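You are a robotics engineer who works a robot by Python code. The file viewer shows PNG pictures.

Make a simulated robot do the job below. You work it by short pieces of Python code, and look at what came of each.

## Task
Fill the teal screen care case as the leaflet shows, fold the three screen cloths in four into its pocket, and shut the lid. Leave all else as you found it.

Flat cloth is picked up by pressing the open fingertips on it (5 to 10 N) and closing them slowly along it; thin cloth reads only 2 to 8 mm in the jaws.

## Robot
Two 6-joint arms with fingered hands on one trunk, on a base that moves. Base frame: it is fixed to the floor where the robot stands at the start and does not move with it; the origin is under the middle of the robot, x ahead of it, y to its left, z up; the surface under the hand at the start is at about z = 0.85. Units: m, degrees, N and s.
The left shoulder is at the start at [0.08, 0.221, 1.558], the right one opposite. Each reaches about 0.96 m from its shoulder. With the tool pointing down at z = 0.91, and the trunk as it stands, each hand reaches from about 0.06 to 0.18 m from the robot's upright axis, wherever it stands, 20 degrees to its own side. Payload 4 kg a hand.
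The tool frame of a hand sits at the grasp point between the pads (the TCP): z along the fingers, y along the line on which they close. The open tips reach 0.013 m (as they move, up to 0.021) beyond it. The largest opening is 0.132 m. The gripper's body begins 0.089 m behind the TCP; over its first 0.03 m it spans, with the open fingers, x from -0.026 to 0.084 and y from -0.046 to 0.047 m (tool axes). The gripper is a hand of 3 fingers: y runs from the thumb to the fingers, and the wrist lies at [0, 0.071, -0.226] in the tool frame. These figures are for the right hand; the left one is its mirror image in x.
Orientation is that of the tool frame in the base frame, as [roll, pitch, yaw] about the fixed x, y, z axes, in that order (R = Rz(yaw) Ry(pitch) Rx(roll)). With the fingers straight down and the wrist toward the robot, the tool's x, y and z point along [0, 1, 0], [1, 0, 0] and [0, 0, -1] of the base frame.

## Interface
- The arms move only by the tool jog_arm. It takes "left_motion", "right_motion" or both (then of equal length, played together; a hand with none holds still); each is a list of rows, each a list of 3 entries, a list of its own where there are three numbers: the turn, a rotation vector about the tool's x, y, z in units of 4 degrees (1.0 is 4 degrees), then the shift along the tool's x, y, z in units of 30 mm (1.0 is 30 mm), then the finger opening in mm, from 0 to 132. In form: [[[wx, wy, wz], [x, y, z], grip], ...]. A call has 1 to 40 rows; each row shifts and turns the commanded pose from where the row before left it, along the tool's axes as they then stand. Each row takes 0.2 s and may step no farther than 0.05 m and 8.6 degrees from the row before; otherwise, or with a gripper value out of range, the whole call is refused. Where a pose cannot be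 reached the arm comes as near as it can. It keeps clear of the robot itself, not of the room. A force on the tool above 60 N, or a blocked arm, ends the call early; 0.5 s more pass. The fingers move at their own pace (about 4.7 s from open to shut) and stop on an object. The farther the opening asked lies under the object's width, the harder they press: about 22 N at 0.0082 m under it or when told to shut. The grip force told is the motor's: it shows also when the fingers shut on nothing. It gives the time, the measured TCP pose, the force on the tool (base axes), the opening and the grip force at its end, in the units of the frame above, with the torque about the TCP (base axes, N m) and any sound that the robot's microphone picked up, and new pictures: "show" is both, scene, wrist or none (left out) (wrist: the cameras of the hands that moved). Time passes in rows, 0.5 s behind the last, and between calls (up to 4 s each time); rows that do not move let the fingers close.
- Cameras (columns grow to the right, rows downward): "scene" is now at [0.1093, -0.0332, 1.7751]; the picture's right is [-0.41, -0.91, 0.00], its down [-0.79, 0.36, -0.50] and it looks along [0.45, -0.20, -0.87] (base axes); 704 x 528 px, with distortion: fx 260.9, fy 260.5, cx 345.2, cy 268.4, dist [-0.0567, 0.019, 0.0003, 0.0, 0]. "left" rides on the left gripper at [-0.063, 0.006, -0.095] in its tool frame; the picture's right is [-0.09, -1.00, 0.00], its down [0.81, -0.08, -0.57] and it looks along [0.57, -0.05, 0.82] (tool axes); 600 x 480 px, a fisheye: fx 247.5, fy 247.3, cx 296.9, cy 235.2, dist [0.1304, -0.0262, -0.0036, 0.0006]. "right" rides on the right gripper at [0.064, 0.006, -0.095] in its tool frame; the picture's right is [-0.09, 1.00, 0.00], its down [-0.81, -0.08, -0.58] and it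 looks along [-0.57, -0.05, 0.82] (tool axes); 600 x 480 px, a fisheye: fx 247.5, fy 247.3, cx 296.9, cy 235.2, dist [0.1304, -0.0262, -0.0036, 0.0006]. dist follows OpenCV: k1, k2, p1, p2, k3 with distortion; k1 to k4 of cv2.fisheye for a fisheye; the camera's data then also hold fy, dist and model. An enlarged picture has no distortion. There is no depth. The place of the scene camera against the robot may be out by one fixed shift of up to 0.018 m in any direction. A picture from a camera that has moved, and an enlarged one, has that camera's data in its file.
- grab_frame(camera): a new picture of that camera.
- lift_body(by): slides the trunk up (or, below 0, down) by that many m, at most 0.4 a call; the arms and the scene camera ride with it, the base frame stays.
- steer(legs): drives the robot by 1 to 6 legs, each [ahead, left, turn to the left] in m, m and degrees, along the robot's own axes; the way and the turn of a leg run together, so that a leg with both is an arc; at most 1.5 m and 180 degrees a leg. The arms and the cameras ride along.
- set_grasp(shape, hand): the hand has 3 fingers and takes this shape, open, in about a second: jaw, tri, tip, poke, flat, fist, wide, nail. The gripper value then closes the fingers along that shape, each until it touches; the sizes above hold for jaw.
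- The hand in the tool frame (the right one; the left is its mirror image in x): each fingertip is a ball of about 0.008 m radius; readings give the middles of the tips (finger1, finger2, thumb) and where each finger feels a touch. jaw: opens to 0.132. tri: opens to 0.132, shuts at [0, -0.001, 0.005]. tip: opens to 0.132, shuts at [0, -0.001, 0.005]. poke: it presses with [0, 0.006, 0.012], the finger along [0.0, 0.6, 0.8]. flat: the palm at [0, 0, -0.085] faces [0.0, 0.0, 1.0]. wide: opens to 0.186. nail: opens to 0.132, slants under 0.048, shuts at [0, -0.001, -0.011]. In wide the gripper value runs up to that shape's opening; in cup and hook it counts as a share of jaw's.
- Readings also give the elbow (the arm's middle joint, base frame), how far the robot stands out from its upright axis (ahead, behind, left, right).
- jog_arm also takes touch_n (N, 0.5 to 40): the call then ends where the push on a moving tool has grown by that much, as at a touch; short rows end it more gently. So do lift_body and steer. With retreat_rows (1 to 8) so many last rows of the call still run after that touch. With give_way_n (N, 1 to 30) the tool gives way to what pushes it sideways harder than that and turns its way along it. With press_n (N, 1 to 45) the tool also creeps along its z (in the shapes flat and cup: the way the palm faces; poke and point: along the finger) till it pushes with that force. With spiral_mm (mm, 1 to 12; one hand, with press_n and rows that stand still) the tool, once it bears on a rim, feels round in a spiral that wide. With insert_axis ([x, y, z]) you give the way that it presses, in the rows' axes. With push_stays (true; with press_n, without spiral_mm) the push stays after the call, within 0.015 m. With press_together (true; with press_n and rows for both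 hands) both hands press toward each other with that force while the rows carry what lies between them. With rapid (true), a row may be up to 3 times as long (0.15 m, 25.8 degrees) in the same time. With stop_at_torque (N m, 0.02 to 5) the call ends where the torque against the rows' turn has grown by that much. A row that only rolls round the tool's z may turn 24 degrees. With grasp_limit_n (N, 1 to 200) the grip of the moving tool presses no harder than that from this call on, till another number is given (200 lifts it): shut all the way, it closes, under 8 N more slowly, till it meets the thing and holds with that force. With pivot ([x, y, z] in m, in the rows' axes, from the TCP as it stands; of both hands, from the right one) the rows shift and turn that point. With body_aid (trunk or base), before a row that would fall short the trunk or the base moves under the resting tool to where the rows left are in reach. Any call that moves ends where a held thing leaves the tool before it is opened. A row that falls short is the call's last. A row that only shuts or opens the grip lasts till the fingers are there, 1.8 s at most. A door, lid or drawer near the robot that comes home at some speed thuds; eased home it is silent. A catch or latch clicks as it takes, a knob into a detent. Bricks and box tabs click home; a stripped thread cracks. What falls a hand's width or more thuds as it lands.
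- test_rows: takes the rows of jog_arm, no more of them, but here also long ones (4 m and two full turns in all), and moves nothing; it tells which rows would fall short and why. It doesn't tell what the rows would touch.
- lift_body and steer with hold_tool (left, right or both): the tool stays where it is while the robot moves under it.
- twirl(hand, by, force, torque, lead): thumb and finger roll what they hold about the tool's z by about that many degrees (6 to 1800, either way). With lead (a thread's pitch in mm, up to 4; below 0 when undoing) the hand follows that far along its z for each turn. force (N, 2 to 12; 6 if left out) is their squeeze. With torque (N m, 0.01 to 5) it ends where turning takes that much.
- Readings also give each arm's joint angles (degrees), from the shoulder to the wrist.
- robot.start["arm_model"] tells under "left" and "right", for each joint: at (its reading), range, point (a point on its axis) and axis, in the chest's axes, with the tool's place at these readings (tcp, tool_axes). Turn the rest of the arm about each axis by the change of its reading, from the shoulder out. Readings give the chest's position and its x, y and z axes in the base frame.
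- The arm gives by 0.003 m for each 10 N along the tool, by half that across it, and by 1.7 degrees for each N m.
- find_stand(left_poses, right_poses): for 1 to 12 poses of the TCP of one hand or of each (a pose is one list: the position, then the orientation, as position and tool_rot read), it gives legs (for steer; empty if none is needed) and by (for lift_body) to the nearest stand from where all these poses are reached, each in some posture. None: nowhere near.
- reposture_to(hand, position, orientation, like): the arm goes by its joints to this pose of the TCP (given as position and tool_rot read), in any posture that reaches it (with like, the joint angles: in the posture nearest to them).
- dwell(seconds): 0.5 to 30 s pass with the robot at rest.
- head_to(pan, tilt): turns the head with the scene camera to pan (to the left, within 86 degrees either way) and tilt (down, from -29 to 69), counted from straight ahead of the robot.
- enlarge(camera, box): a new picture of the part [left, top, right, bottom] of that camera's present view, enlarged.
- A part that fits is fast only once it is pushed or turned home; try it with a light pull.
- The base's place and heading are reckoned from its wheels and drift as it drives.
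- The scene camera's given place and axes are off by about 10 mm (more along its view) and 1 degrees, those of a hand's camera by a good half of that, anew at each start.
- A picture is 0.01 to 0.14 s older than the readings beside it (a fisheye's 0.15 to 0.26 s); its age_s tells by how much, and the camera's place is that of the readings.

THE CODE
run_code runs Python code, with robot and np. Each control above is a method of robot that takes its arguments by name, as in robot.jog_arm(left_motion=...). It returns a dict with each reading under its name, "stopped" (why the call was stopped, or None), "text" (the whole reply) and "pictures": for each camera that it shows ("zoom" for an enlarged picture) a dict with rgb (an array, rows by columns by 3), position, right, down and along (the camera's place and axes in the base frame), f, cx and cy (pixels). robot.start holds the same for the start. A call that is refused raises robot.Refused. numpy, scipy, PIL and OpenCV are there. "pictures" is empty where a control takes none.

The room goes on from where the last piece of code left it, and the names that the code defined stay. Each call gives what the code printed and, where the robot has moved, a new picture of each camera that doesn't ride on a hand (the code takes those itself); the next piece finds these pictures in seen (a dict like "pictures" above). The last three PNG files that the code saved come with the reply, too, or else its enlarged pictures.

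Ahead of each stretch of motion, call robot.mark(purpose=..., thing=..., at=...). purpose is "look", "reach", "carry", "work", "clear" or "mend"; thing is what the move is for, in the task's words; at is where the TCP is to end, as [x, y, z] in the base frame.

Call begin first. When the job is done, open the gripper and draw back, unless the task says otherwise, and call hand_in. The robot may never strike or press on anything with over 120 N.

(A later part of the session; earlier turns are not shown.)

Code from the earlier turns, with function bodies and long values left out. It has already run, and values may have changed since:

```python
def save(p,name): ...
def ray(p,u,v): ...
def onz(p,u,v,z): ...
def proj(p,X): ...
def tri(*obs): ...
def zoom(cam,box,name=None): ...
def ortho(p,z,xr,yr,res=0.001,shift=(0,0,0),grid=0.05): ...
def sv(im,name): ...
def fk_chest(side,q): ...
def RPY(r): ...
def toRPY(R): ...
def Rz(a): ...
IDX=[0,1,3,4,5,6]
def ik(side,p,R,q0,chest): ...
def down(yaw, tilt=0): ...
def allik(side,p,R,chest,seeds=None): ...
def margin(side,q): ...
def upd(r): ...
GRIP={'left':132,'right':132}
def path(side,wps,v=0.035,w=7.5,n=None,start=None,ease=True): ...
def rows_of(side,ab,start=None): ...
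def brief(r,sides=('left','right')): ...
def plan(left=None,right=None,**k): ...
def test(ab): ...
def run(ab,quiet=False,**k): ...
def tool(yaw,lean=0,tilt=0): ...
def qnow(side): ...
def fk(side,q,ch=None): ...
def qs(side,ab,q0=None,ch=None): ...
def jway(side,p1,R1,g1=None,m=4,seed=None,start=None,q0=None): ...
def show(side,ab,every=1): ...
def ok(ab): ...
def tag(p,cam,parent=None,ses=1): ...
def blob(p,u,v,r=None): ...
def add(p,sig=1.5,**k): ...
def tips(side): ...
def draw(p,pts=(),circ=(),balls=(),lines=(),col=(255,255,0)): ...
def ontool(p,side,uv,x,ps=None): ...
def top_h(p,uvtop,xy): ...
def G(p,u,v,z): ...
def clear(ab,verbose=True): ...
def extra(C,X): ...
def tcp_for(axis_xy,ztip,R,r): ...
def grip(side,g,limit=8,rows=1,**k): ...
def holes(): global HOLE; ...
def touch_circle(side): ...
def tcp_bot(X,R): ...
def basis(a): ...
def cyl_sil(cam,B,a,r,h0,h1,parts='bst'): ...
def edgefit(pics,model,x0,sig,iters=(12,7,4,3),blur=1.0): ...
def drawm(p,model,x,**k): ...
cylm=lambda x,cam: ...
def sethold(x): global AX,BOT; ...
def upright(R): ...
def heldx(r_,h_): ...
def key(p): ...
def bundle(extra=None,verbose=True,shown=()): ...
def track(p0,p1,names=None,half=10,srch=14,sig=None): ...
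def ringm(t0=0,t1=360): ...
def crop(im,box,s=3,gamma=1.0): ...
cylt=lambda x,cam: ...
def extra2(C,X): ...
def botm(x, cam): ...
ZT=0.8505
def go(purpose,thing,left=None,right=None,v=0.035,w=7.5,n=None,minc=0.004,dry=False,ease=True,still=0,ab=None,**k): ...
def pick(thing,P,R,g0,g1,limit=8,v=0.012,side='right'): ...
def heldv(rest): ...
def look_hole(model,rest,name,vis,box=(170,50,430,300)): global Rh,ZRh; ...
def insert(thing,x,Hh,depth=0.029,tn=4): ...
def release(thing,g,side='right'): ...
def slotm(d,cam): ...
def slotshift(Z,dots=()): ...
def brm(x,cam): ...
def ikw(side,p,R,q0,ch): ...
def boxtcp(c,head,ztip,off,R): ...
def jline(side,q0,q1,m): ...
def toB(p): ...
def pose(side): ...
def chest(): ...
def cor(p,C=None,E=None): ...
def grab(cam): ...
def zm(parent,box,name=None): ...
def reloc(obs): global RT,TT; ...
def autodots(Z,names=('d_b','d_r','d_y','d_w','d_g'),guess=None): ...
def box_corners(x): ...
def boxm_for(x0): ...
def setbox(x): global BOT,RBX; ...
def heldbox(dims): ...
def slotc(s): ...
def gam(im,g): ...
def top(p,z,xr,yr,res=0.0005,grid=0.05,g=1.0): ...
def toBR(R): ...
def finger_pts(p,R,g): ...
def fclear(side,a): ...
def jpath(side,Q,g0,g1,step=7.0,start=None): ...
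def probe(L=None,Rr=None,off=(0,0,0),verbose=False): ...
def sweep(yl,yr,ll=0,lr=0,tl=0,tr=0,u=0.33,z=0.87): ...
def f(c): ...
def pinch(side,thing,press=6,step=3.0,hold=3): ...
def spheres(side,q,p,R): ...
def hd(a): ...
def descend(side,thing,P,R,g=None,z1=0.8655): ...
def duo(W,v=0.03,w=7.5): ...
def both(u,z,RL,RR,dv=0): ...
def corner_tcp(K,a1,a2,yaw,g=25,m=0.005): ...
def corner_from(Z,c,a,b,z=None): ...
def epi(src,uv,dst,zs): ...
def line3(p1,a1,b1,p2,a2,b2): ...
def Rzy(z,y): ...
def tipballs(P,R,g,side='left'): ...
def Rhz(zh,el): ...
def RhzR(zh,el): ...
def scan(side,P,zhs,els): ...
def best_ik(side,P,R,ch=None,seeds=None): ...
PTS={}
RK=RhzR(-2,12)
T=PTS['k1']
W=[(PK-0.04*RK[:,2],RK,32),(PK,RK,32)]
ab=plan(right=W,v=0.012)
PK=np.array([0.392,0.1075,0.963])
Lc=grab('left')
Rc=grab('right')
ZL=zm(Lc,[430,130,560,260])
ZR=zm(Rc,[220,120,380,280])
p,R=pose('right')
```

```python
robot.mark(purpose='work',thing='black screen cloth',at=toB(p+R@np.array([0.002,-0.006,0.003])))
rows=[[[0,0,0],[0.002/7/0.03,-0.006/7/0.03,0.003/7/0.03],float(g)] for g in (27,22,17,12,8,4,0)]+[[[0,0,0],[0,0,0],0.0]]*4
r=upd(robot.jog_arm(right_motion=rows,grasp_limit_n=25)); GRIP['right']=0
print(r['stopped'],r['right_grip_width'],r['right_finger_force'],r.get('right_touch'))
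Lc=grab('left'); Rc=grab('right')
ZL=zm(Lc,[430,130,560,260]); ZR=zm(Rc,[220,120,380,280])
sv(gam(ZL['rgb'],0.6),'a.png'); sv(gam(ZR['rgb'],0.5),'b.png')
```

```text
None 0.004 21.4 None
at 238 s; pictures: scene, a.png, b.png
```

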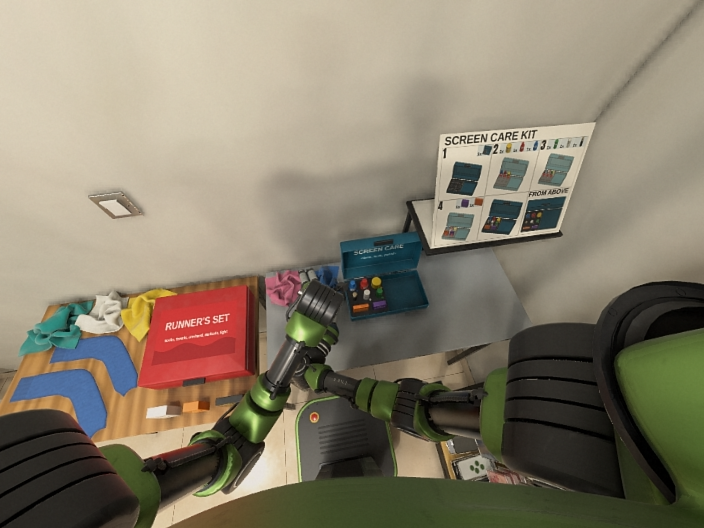

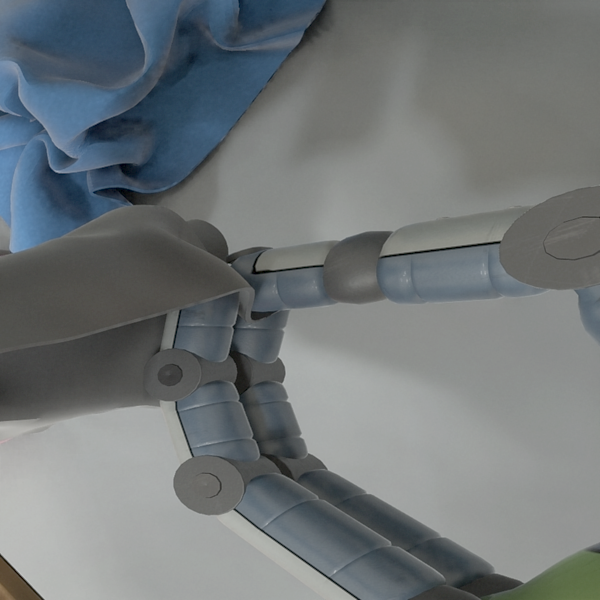

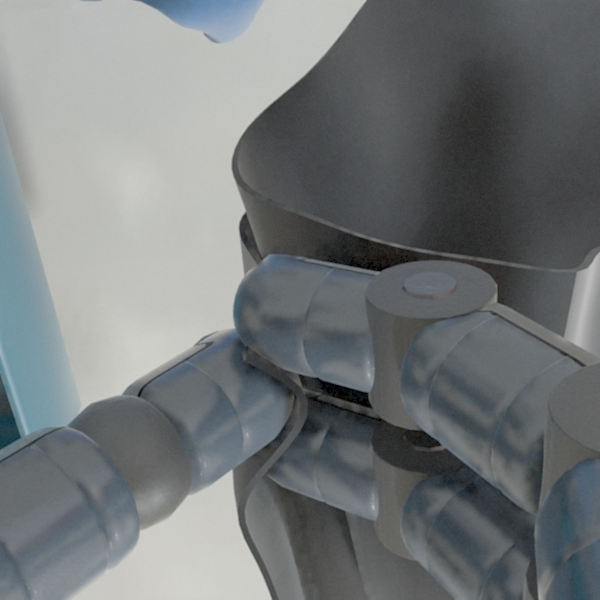

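```python
RL3=tool(-5,-15,55)
ab=duo([(([0.39,0.195,1.13],tool(5,-7,60)),([0.375,0.058,1.015],RhzR(45,35))),(([0.36,0.25,1.10],RL3),([0.36,0.066,1.10],RhzR(85,55)))],v=0.016,w=6)
Q,E=qs('right',ab['right']); print(np.round(np.array(Q)[::2][:,IDX]).astype(int).tolist())
r=go('work','black screen cloth',ab=ab,still=5)
S=grab('scene'); Z=zm(S,[255,260,375,380]); Lc=grab('left'); Rc=grab('right')
sv(gam(Z['rgb'],0.7),'a.png'); sv(gam(Lc['rgb'],0.7),'b.png'); sv(gam(Rc['rgb'],0.7),'c.png')
```

```text
rows 18 span [0.186 0.185 0.184 0.183 0.183 0.182 0.181 0.181 0.18  0.179 0.178 0.177 0.176 0.177 0.178 0.18  0.183 0.184]
[[-59, -1, 68, -78, -94, 16], [-55, -10, 82, -79, -82, 4], [-48, -18, 94, -78, -66, -9], [-38, -23, 103, -71, -50, -26], [-28, -25, 110, -52, -36, -53], [-21, -24, 116, -26, -33, -89], [-16, -22, 120, -4, -39, -119], [-13, -18, 124, 9, -50, -138], [-12, -14, 126, 14, -62, -148]]
left end q [ -3. -23. 133.  15. -95.   4.] min margin 11 ikerr 0.0000
right end q [ -12.  -13.  126.   15.  -64. -150.] min margin 21 ikerr 0.0000
{('right', 'table'): (0.044, 'cam', 1)}
t 242.7 stopped: None chest z 1.5574 []
  left [0.3596 0.2496 1.1009] err [-0.4 -0.4  0.9] [0.4 0.1 0.4] F [-0.7  0.8  1.7] w 0.0 gf 22.0
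  right [0.3595 0.066  1.0993] err [-0.5  0.  -0.7] [-0.  0. -0.] F [0.4 0.5 0.4] w 0.0036 gf 22.3
at 243 s; pictures: scene, a.png, b.png, c.png
```

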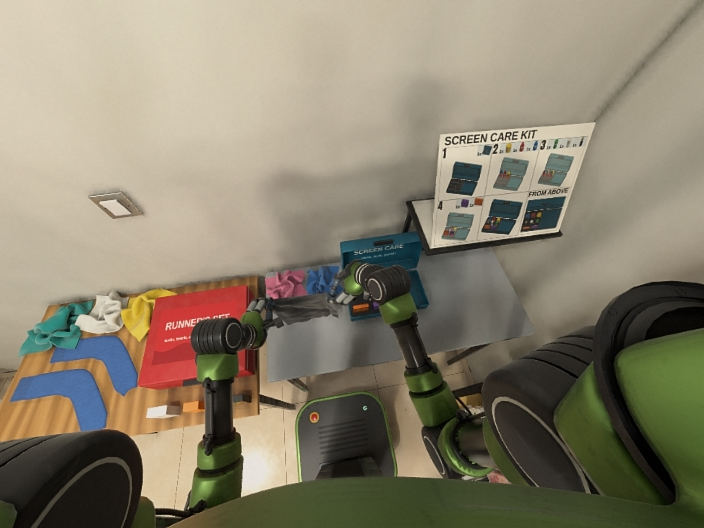

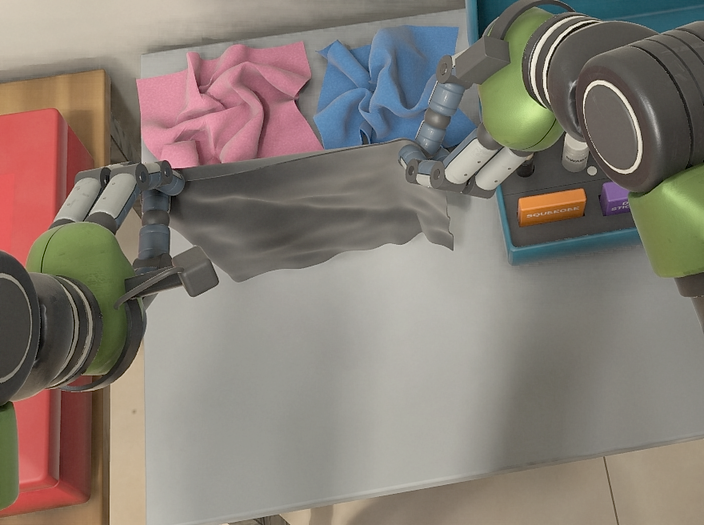

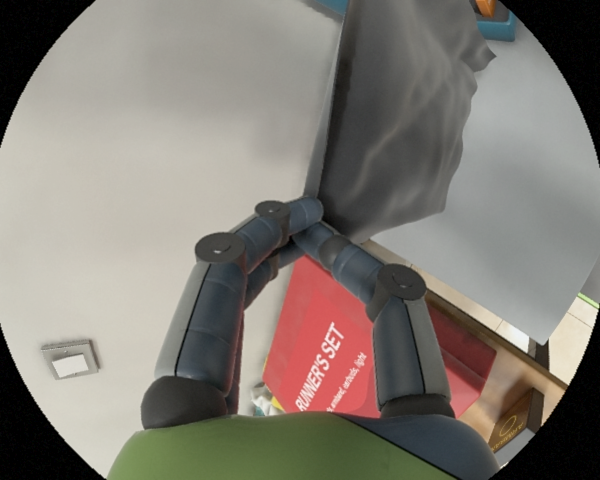

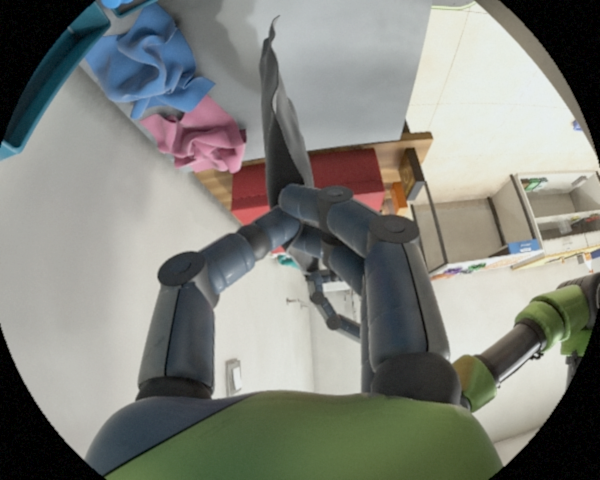

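```python
S=grab('scene'); Lc=grab('left'); Rc=grab('right')
Z=zm(S,[265,280,350,340]); ZL=zm(Lc,[290,0,540,250]); ZR=zm(Rc,[190,0,390,200])
sv(gam(Z['rgb'],0.7),'a.png'); sv(gam(ZL['rgb'],0.6),'b.png'); sv(gam(ZR['rgb'],0.6),'c.png')
```

```text
at 243 s; pictures: a.png, b.png, c.png
```

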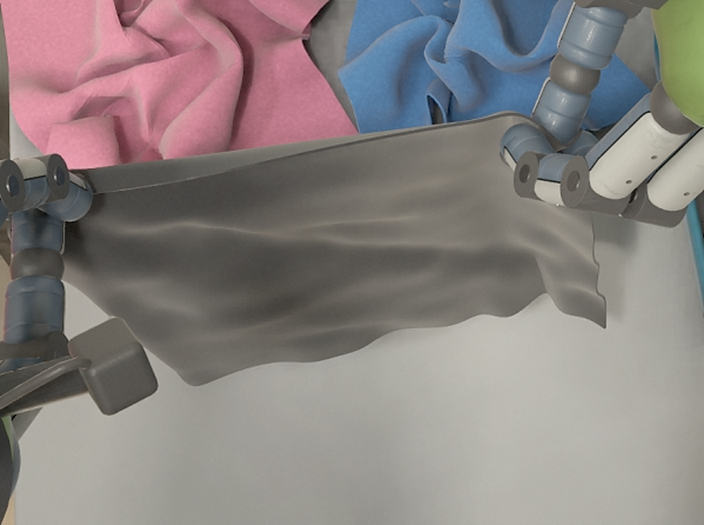

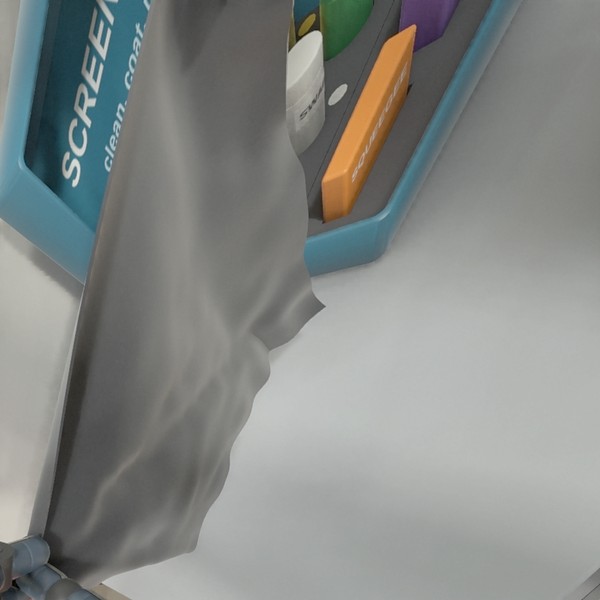

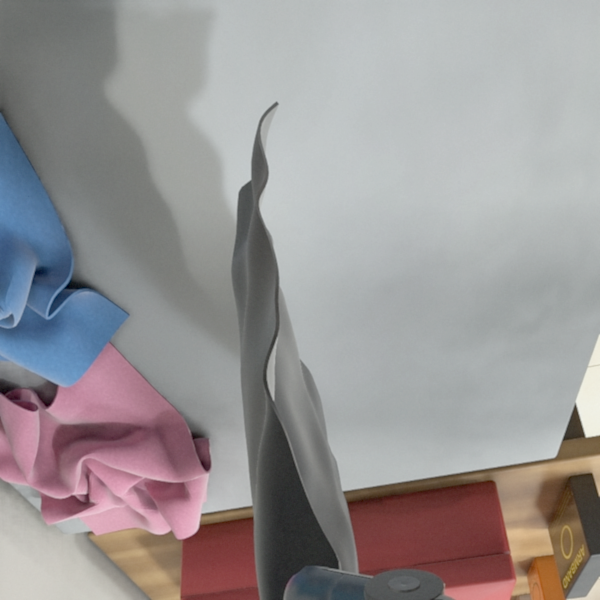

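```python
print('k2',tri((cor(Z),605,328),(cor(ZL),326,306),(cor(ZR),277,103)))
print('k3 crease',tri((cor(Z),198,386),(cor(ZL),196,551)))
print('bump',tri((cor(Z),547,294),(cor(ZL),270,352)))
print('mid',tri((cor(Z),405,329),(cor(ZL),232,450)))
ZL2=zm(Lc,[300,130,480,270]); sv(gam(ZL2['rgb'],0.6),'a.png')
print(pose('left'),pose('right'))
```

```text
k2 (array([0.3571, 0.0522, 0.8992]), [0.0014, 0.0008, 0.0007])
k3 crease (array([0.3648, 0.2325, 0.8766]), [0.0012, 0.0012])
bump (array([0.3779, 0.0746, 0.8948]), [0.0011, 0.0011])
mid (array([0.3789, 0.1396, 0.8719]), [0.0002, 0.0002])
(array([0.3596, 0.2496, 1.1009]), array([[ 0.0766,  0.5895,  0.8041],
       [ 0.9647,  0.1601, -0.2092],
       [-0.2521,  0.7917, -0.5564]])) (array([0.3595, 0.066 , 1.0993]), array([[-0.072 , -0.9961,  0.0504],
       [-0.816 ,  0.0878,  0.5714],
       [-0.5736,  0.    , -0.8192]]))
at 243 s; pictures: a.png
```

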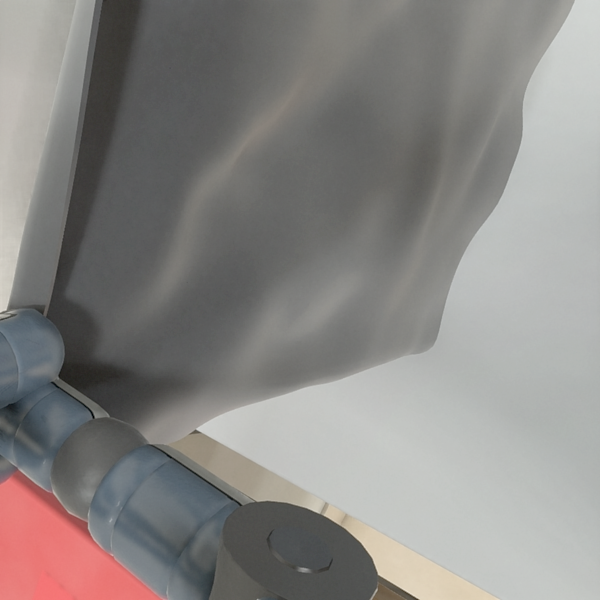

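```python
C=np.array([0.3648,0.2325,0.8766])
pts=[C]+[C+0.027*hd(a) for a in (-60,-30,0,30,60)]
ZR=zm(Rc,[230,90,330,190])
sv(draw({**ZR,'rgb':gam(ZR['rgb'],0.6)},pts=pts),'a.png'); sv(draw({**Z,'rgb':gam(Z['rgb'],0.6)},pts=pts),'b.png')
```

```text
at 243 s; pictures: a.png, b.png
```

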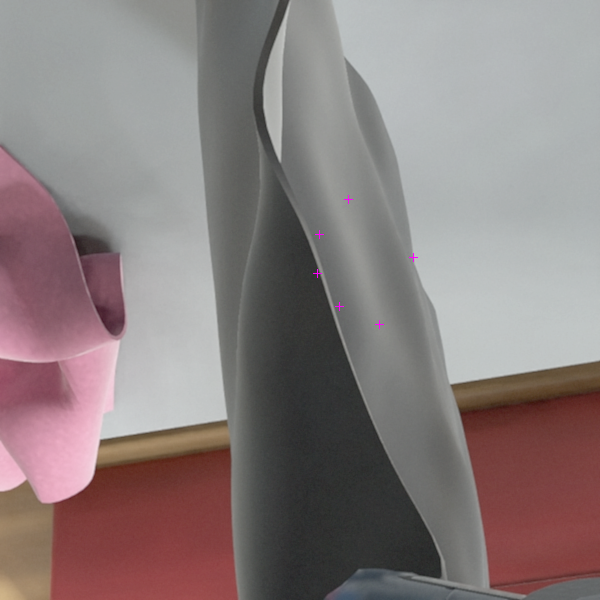

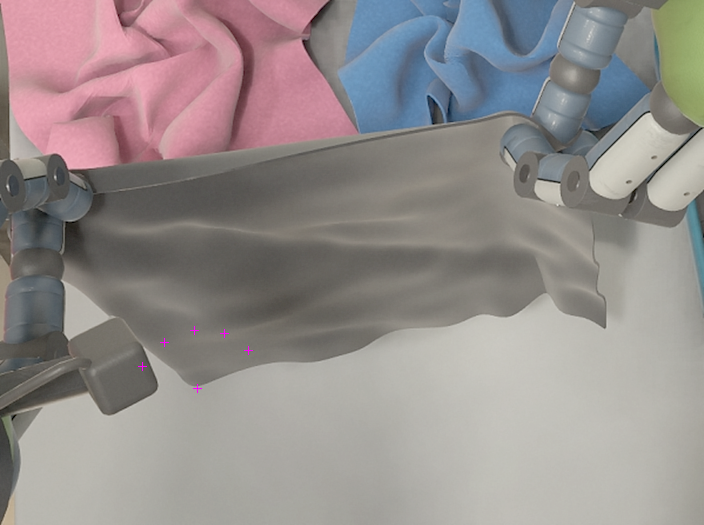

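```python
def pair(u,v,h,span,dz,RL,RR,du=0.0): return (([u+du/2,v+span/2,h+dz],RL),([u-du/2,v-span/2,h],RR))
RR3=RhzR(88,60); RL4=tool(-3,-15,50); RL5=tool(0,-15,42)
W1=[pair(0.285,0.212,1.072,0.185,0.014,RL3,RR3,-0.004)]
ab=duo(W1,v=0.022); r=go('carry','black screen cloth',ab=ab,still=2)
W2=[pair(0.303,0.193,1.046,0.185,0.013,RL3,RR3,-0.004),pair(0.343,0.170,1.015,0.185,0.010,RL4,RR3,-0.004),pair(0.388,0.157,0.977,0.185,0.007,RL4,RR3,-0.004),pair(0.423,0.155,0.946,0.185,0.005,RL5,RR3,-0.004)]
if r:
    ab=duo(W2,v=0.012); r=go('work','black screen cloth',ab=ab,still=3)
S=grab('scene'); Z=zm(S,[265,280,365,370]); Lc=grab('left'); Rc=grab('right')
sv(gam(Z['rgb'],0.7),'a.png'); sv(gam(Lc['rgb'],0.7),'b.png'); sv(gam(Rc['rgb'],0.7),'c.png')
```

```text
rows 6 span [0.184 0.184 0.185 0.185 0.185 0.186]
left end q [ 16. -37. 138.  19. -93. -17.] min margin 9 ikerr 0.0000
right end q [ -31.  -19.  128.   -2.  -61. -136.] min margin 19 ikerr 0.0000
{}
left hand would fall short: row 6 (row 6: the arm would meet the robot's body; short by 0.005 m and 0.0 degrees; no clear posture reaches the last pose from here; it does with the base 0.071 m ahead and 0.071 to the left; it does with the tool turned by [4.0, 14.0, -4.0] degrees about the base axes; with body_aid the robot looks for a place from which the rows are in reach)
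left fingertips at the last pose, as now bent (base frame): [[0.337, 0.223, 1.085], [0.348, 0.245, 1.082], [0.338, 0.235, 1.081]]
right fingertips at the last pose, as now bent (base frame): [[0.296, 0.047, 1.065], [0.3, 0.068, 1.076], [0.306, 0.055, 1.072]]
NOT RUN 0.125 8
at 243 s; pictures: scene, a.png, b.png, c.png
```

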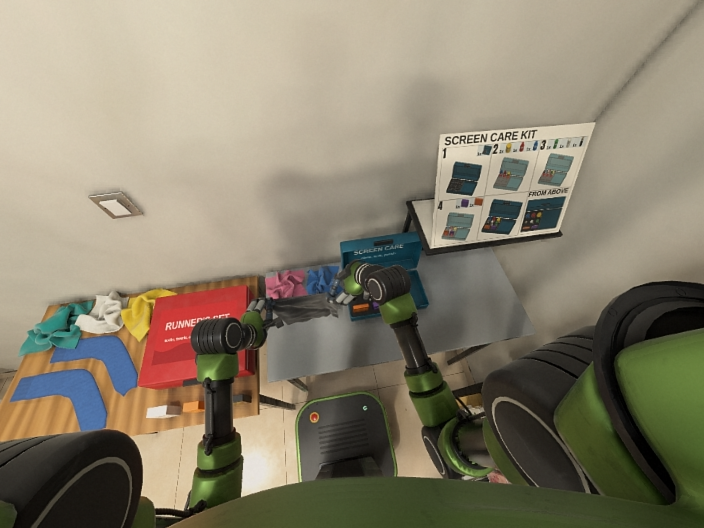

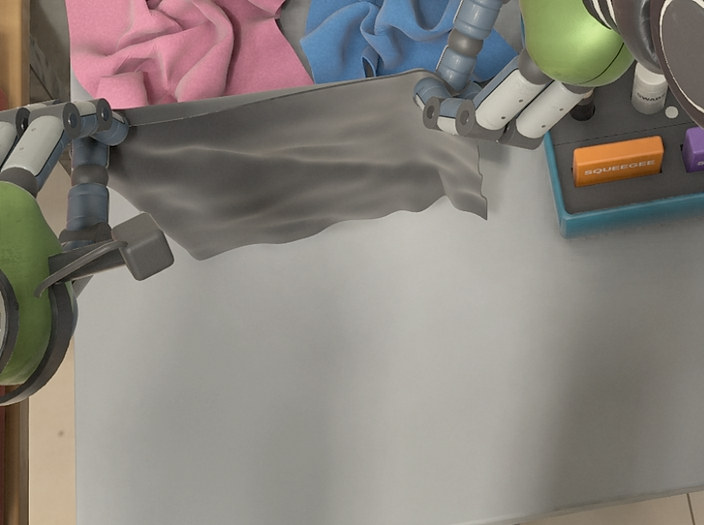

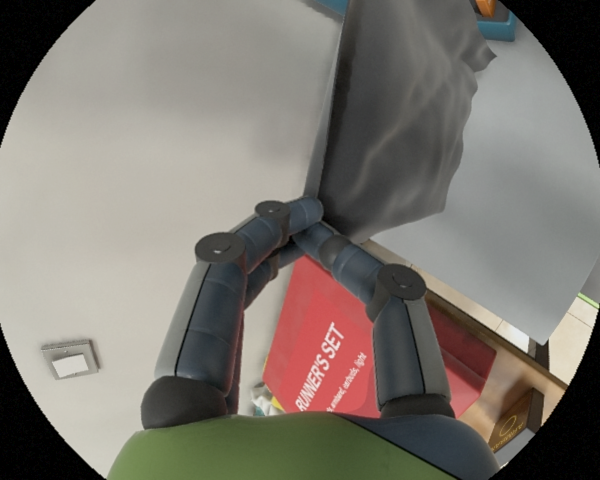

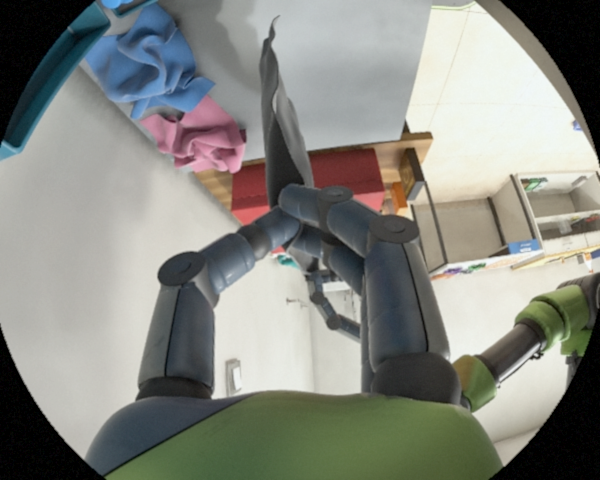

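```python
RLa=tool(-3,-8,44); RLb=tool(0,-10,42); RLc=tool(0,-12,40)
W1=[pair(0.287,0.21,1.072,0.185,0.014,RLa,RR3,-0.004)]
W2=[pair(0.305,0.192,1.046,0.185,0.013,RLa,RR3,-0.004),pair(0.345,0.170,1.015,0.185,0.010,RLb,RR3,-0.004),pair(0.389,0.157,0.977,0.185,0.007,RLb,RR3,-0.004),pair(0.423,0.155,0.946,0.185,0.005,RLc,RR3,-0.004)]
ab=duo(W1+W2,v=0.013); r=go('work','black screen cloth',ab=ab,still=3)
S=grab('scene'); Z=zm(S,[265,280,365,370]); Lc=grab('left'); Rc=grab('right')
if r: sv(gam(Z['rgb'],0.7),'a.png'); sv(gam(Lc['rgb'],0.7),'b.png'); sv(gam(Rc['rgb'],0.7),'c.png')
```

```text
rows 25 span [0.184 0.184 0.185 0.185 0.186 0.185 0.185 0.185 0.185 0.185 0.185 0.185 0.185]
left end q [ -5.  -8. 101.  12. -92.   6.] min margin 7 ikerr 0.0000
right end q [ -11.   -3.   93.   19.  -44. -164.] min margin 8 ikerr 0.0000
{('right', 'items'): (0.049, 'pip', 25)}
t 248.5 stopped: None chest z 1.5574 []
  left [0.4211 0.2466 0.9509] err [ 0.1 -0.9 -0.1] [-0.1  0.2  0. ] F [-1.3  1.4  2.2] w 0.0 gf 21.9
  right [0.4254 0.0626 0.946 ] err [0.4 0.1 0. ] [ 0.   0.1 -0.1] F [-0.1  0.4  1. ] w 0.0036 gf 21.7
at 249 s; pictures: scene, a.png, b.png, c.png
```

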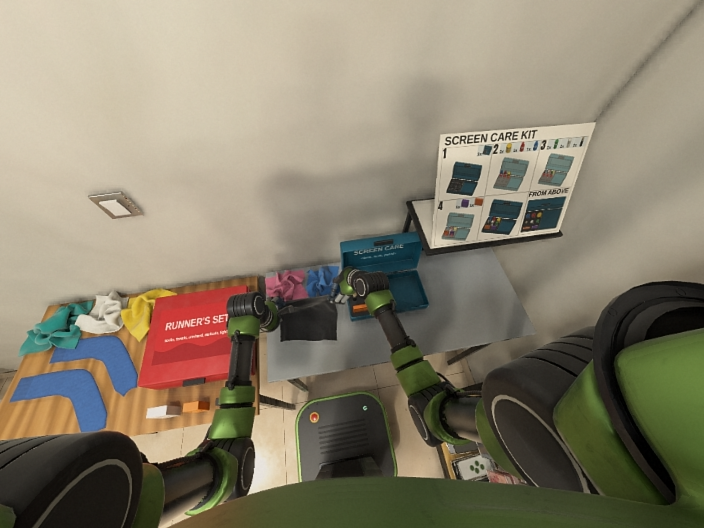

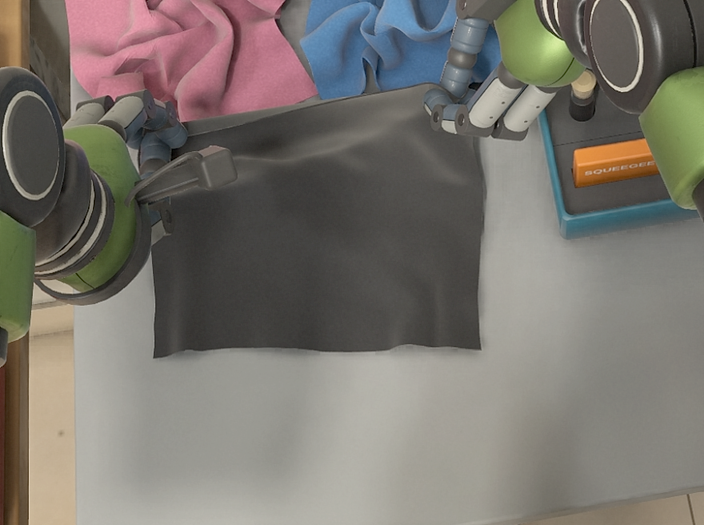

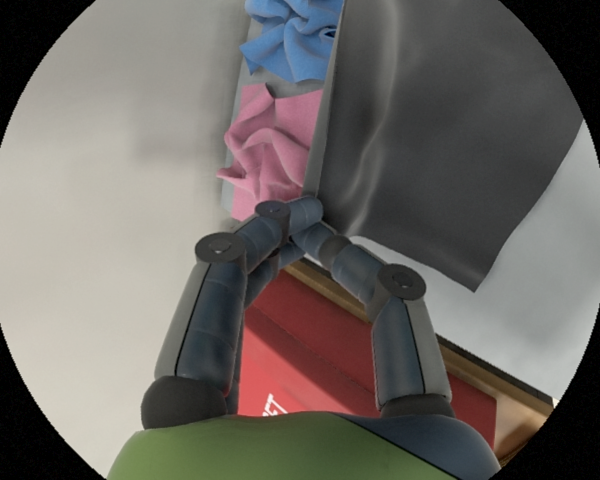

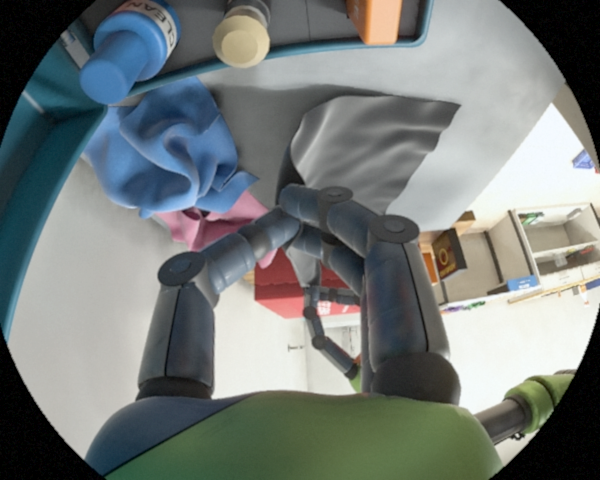

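```python
K3=G(Z,154,358,ZT+0.002); K2=G(Z,481,349,ZT+0.002); print(K3,K2,np.linalg.norm(K3-K2))
print(tri((cor(Z),154,358),(cor(Lc),475,292)),tri((cor(Z),481,349),(cor(Rc),461,105)))
print(G(Z,153,250,ZT+0.002),G(Z,482,230,ZT+0.002))
ZL=zm(Lc,[250,150,370,270]); ZR=zm(Rc,[240,150,360,270])
sv(gam(ZL['rgb'],0.55),'a.png'); sv(gam(ZR['rgb'],0.55),'b.png')
```

```text
[0.3163 0.2684 0.8525] [0.2896 0.0659 0.8525] 0.2043303537879095
(array([0.3176, 0.2698, 0.8489]), [0.0006, 0.0006]) (array([0.2896, 0.0667, 0.8547]), [0.001, 0.001])
[0.3865 0.2668 0.8525] [0.3661 0.0542 0.8525]
at 249 s; pictures: a.png, b.png
```

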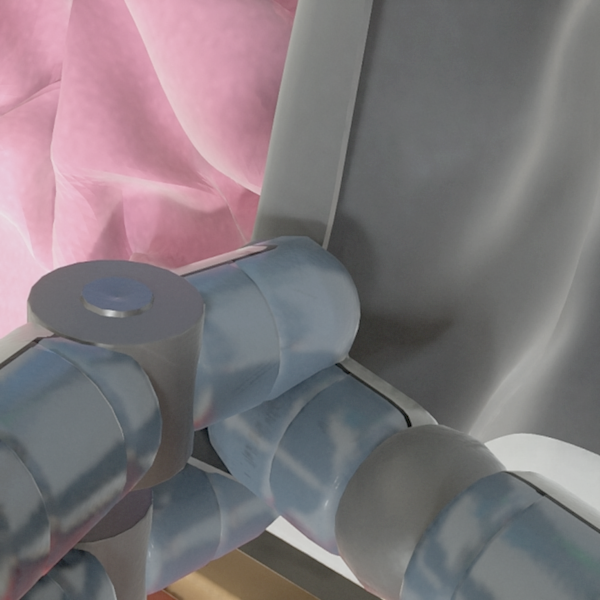

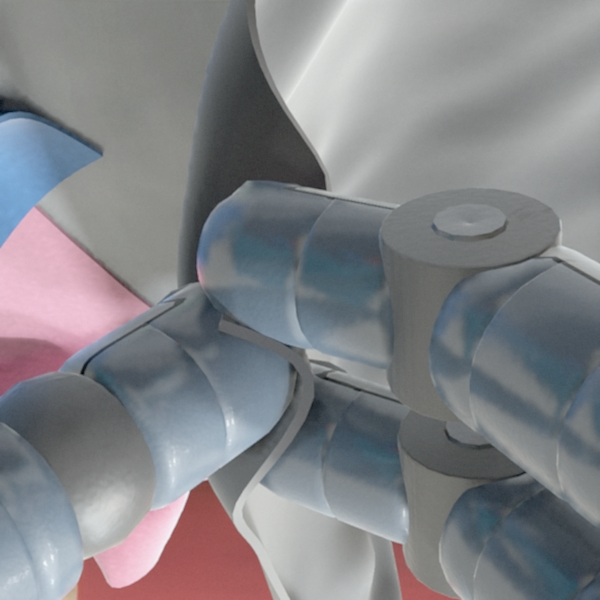

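```python
K3=np.array([0.317,0.269,ZT]); K2=np.array([0.2896,0.0663,ZT]); ev=(K3-K2)/np.linalg.norm(K3-K2); eu=np.array([ev[1],-ev[0],0]); mid=(K3+K2)/2
def foldpair(s,h,RL,RR,span=0.184):
    c=mid+eu*s+np.array([0,0,h]); return ((c+ev*span/2,RL),(c-ev*span/2,RR))
RLd=tool(-7,-15,35); RRd=tool(172,-28,-15)
W=[foldpair(0.082,0.09,tool(-4,-13,39),tool(175,-30,-5)),foldpair(0.045,0.068,RLd,tool(173,-29,-10)),foldpair(0.02,0.04,RLd,RRd)]
ab=duo(W,v=0.012); r=go('work','black screen cloth',ab=ab,still=3)
S=grab('scene'); Z=zm(S,[265,290,365,370]); Lc=grab('left'); Rc=grab('right')
if r: sv(draw({**Z,'rgb':gam(Z['rgb'],0.7)},pts=[K2,K3]),'a.png'); sv(draw({**Lc,'rgb':gam(Lc['rgb'],0.6)},pts=[K2,K3]),'b.png'); sv(draw({**Rc,'rgb':gam(Rc['rgb'],0.6)},pts=[K2,K3]),'c.png')
```

```text
rows 13 span [0.184 0.184 0.184 0.184 0.184 0.184 0.184 0.184 0.184 0.184 0.184 0.184 0.184]
left end q [ -0. -16.  99.  14. -90.  -8.] min margin 20 ikerr 0.0000
right end q [-34. -23.  97. -52. -26. -85.] min margin 10 ikerr 0.0000
{('left', 'table'): (0.034, 'thumbIP', 13), ('left', 'redbox'): (0.038, 'block', 13), ('right', 'table'): (0.048, 'pip', 13), ('right', 'case'): (0.047, 'thumbIP', 13), ('right', 'items'): (0.041, 'thumbIP', 11)}
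t 251.8 stopped: None chest z 1.5574 []
  left [0.3356 0.2562 0.8906] err [0.1 0.  0.1] [-0.2 -0.4 -0.1] F [-1.3  1.1  2.3] w 0.0 gf 22.0
  right [0.3106 0.0736 0.8907] err [-0.2 -0.2  0.2] [-0.1  0.   0.2] F [0.5 0.1 1.4] w 0.003 gf 22.1
at 252 s; pictures: scene, a.png, b.png, c.png
```

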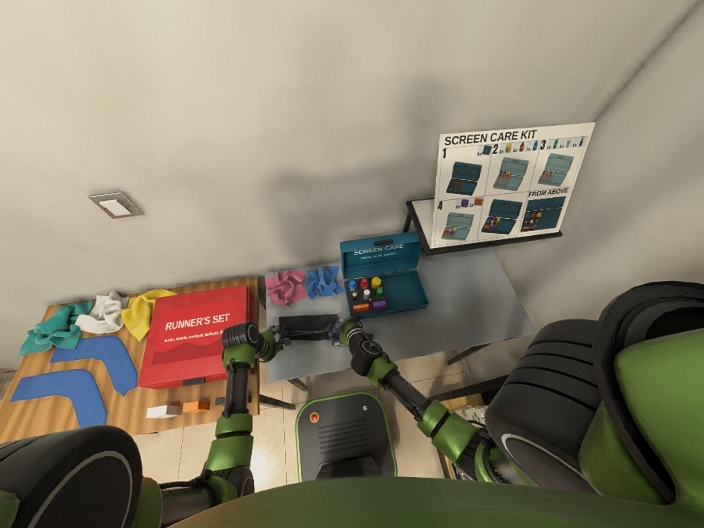

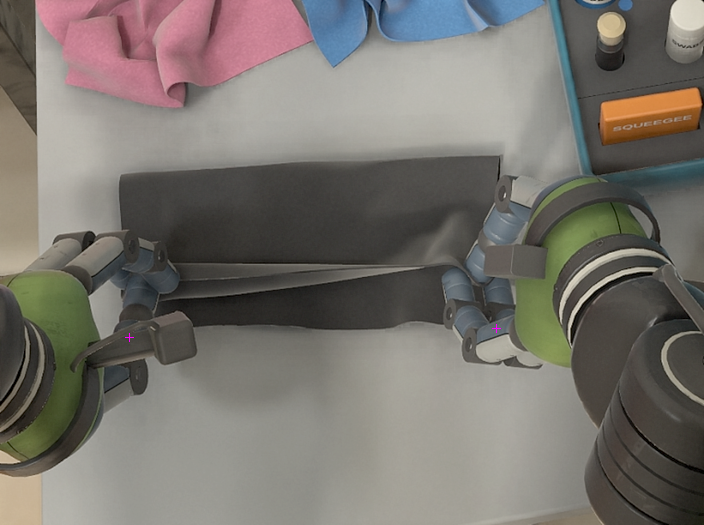

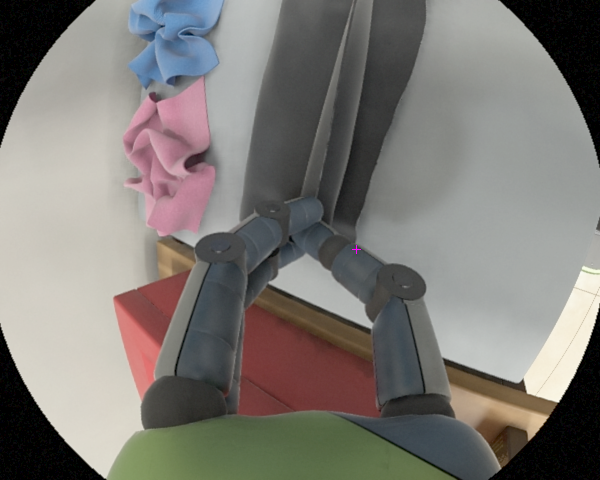

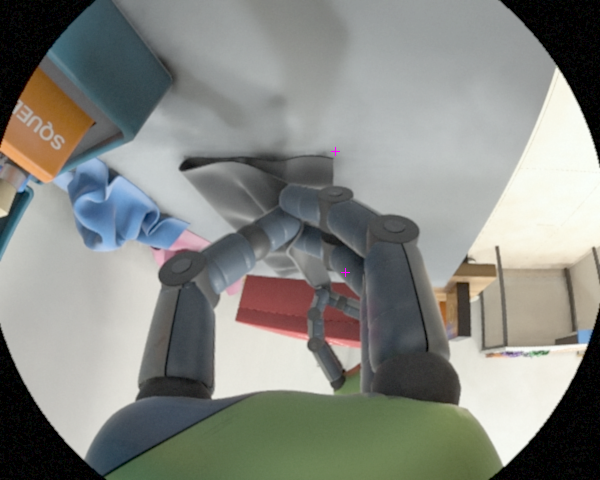

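```python
ab=duo([foldpair(0.006,0.025,RLd,RRd,0.186)],v=0.007); r=go('work','black screen cloth',ab=ab,minc=0.002)
if r:
    robot.mark(purpose='clear',thing='black screen cloth',at=toB(pose('right')[0]))
    r=upd(robot.jog_arm(left_motion=[[[0,0,0],[0,0,0],16.0]],right_motion=[[[0,0,0],[0,0,0],16.0]])); GRIP['left']=GRIP['right']=16
    print(r['left_grip_width'],r['right_grip_width'],r['left_force'],r['right_force'])
    pl,Rl=pose('left'); pr,Rr=pose('right')
    r=go('clear','black screen cloth',left=[(pl+0.012*ev-0.008*eu+[0,0,0.012],Rl,18),(pl+0.03*ev-0.02*eu+[0,0,0.07],Rl,24)],right=[(pr-0.012*ev-0.005*eu+[0,0,0.012],Rr,18),(pr-0.025*ev-0.005*eu+[0,0,0.07],Rr,24)],v=0.012,still=2,minc=0.002)
S=grab('scene'); Z=zm(S,[265,290,365,370]); Lc=grab('left'); Rc=grab('right')
if r: sv(draw({**Z,'rgb':gam(Z['rgb'],0.7)},pts=[K2,K3]),'a.png'); sv(draw({**Lc,'rgb':gam(Lc['rgb'],0.6)},pts=[K2,K3]),'b.png'); sv(draw({**Rc,'rgb':gam(Rc['rgb'],0.6)},pts=[K2,K3]),'c.png')
```

```text
rows 5 span [0.185 0.185 0.185 0.186 0.186]
left end q [  0. -17.  97.  14. -88. -10.] min margin 26 ikerr 0.0000
right end q [-36. -23.  95. -59. -26. -77.] min margin 43 ikerr 0.0000
{('left', 'table'): (0.019, 'thumbIP', 5), ('left', 'redbox'): (0.025, 'block', 5), ('right', 'table'): (0.033, 'pip', 5), ('right', 'case'): (0.041, 'thumbIP', 5), ('right', 'items'): (0.042, 'thumbIP', 1)}
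t 253.6 stopped: None chest z 1.5574 []
  left [0.3214 0.2594 0.8754] err [-0.3  0.4 -0.1] [-0.2  0.2 -0.2] F [-1.1 -0.4  1.4] w 0.0 gf 21.6
  right [0.2967 0.0747 0.8752] err [-0.1  0.  -0.3] [ 0.2 -0.  -0.1] F [0.4 1.  0.8] w 0.0026 gf 22.3
0.0172 0.0158 [-0.8, 1.0, 1.1] [0.2, -0.2, 1.3]
left end q [   8.  -21.  112.   13. -100.  -15.] min margin 15 ikerr 0.0000
right end q [-32. -30. 111. -41. -29. -98.] min margin 36 ikerr 0.0000
{('left', 'table'): (0.022, 'thumbIP', 1), ('left', 'redbox'): (0.027, 'block', 1), ('right', 'table'): (0.036, 'pip', 1), ('right', 'case'): (0.041, 'thumbIP', 1), ('right', 'items'): (0.042, 'thumbIP', 3)}
t 257.0 stopped: None chest z 1.5574 []
  left [0.305  0.2911 0.9457] err [-0.7 -1.   0.3] [-0.  -0.1  0. ] F [-0.5  1.4  0.4] w 0.0224 gf 0.0
  right [0.2885 0.0502 0.9452] err [ 0.2 -0.3  0.1] [ 0. -0.  0.] F [ 0.2 -0.7  0.8] w 0.0218 gf 0.1
at 257 s; pictures: scene, a.png, b.png, c.png
```

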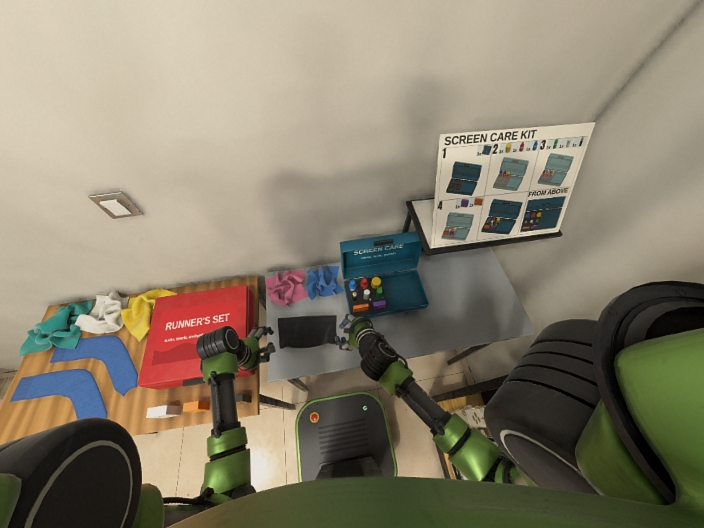

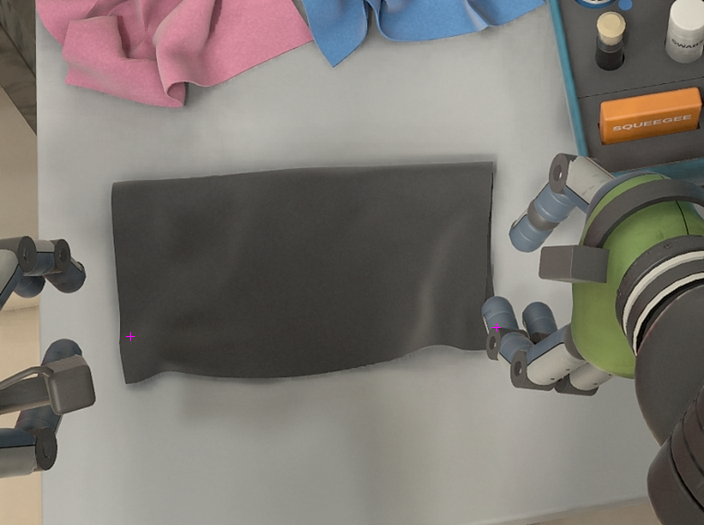

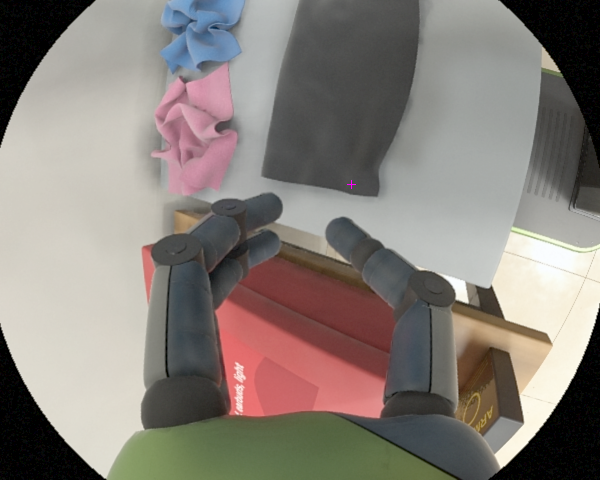

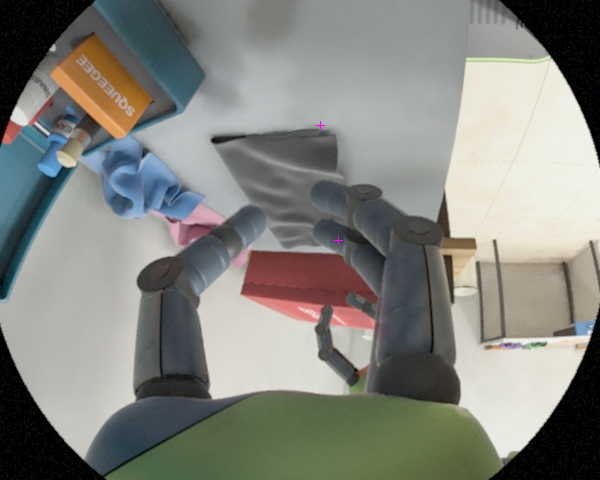

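```python
c=[G(Z,*x,ZT+0.004) for x in ((112,184),(493,162),(490,352),(126,384),(300,170),(300,377))]; print(np.round(c,4))
ZR=zm(Rc,[200,100,360,200]); sv(gam(ZR['rgb'],0.6),'a.png')
fl,fr,nr,nl=c[:4]; e=(fl-fr)/np.linalg.norm(fl-fr); print('len',np.linalg.norm(fl-fr),np.linalg.norm(nl-nr),'heading',np.degrees(np.arctan2(e[1],e[0])))
mf=(fl+fr)/2; mn=(nl+nr)/2; d=(mn-mf)/np.linalg.norm(mn-mf); PM=mf+0.05*d; print(PM,np.linalg.norm(mn-mf),np.degrees(np.arctan2(d[1],d[0])))
for yaw in (80,85,90,95):
    for lean in (0,-6):
        e_,m,q=best_ik('right',np.r_[PM[:2],0.8645],tool(yaw,lean)); print(yaw,lean,np.round(q[IDX]),e_,round(-m))
for P in ([0.48,-0.215,0.97],[0.39,-0.215,0.897]):
    for yaw,tilt in ((0,30),(0,40)):
        e_,m,q=best_ik('right',P,tool(yaw,0,tilt)); print(P,yaw,tilt,np.round(q[IDX]),e_,round(-m))
```

```text
[[0.4061 0.2754 0.8545]
 [0.3844 0.0545 0.8545]
 [0.2756 0.0717 0.8545]
 [0.2899 0.271  0.8545]
 [0.3974 0.1666 0.8545]
 [0.2786 0.1766 0.8545]]
len 0.22190253319583328 0.1997591143407624 heading 84.37587108467025
[0.3453 0.1678 0.8545] 0.11271960921055625 176.75435208489887
80 0 [ -45.   25.   47.  -23. -105.  -35.] 0.0 10
80 -6 [ -47.   22.   51.  -26. -105.  -30.] 0.0 10
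85 0 [ -45.   24.   48.  -25. -104.  -39.] 0.0 11
85 -6 [ -47.   21.   53.  -28. -103.  -35.] 0.0 12
90 0 [ -46.   23.   50.  -27. -102.  -43.] 0.0 13
90 -6 [ -48.   19.   55.  -30. -102.  -39.] 0.0 13
95 0 [ -46.   22.   51.  -29. -101.  -47.] 0.0 14
95 -6 [-48.  18.  57. 148. 100. 137.] 0.0 15
[0.48, -0.215, 0.97] 0 30 [  13.    9.   89.   -2. -107.  -13.] 0.0 8
[0.48, -0.215, 0.97] 0 40 [ 14.   3.  94.  -0. -97. -14.] 0.0 18
[0.39, -0.215, 0.897] 0 30 [ 16.  -4.  91.  -3. -97. -16.] 0.0 18
[0.39, -0.215, 0.897] 0 40 [ 18.  -9.  94.  -0. -85. -18.] 0.0 30
at 257 s; pictures: a.png
```

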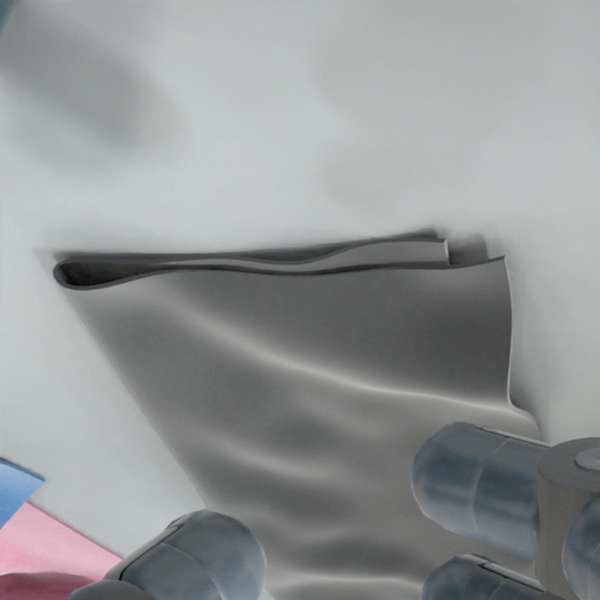

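```python
RM=tool(85); PMx=np.array([0.3465,0.1675,0.90])
Wr=jway('right',PMx,RM,32,m=4); Wr=[(np.r_[w[0][:2],max(w[0][2],0.93) if i<3 else w[0][2]],w[1],w[2]) for i,w in enumerate(Wr)]
pl,Rl=pose('left')
r=go('reach','black screen cloth',right=Wr+[(np.r_[PMx[:2],0.873],RM,32)],left=[([0.30,0.35,1.0],tool(5,-15,40),30)],v=0.02,still=2)
Rc=grab('right'); S=grab('scene'); Z=zm(S,[265,290,365,370])
if r: sv(draw({**Rc,'rgb':gam(Rc['rgb'],0.6)},pts=[np.r_[PMx[:2],ZT+0.003]]+c[:4]),'a.png'); sv(gam(Z['rgb'],0.7),'b.png')
```

```text
left end q [  20.  -25.  123.   15. -101.  -12.] min margin 14 ikerr 0.0000
right end q [ -45.   23.   51.  -25. -106.  -40.] min margin 5 ikerr 0.0000
{('left', 'redbox'): (0.044, 'thumbIP', 2), ('right', 'items'): (0.043, 'thumbIP', 4)}
t 261.3 stopped: None chest z 1.5574 []
  left [0.3008 0.3498 1.0001] err [ 0.8 -0.2  0.1] [-0.   0.1  0.2] F [-0.5  0.5  1. ] w 0.0287 gf 0.1
  right [0.3463 0.1683 0.8728] err [-0.2  0.8 -0.2] [-0.2 -0.3 -0. ] F [ 0.2 -0.8  0.3] w 0.0284 gf 0.0
at 261 s; pictures: scene, a.png, b.png
```

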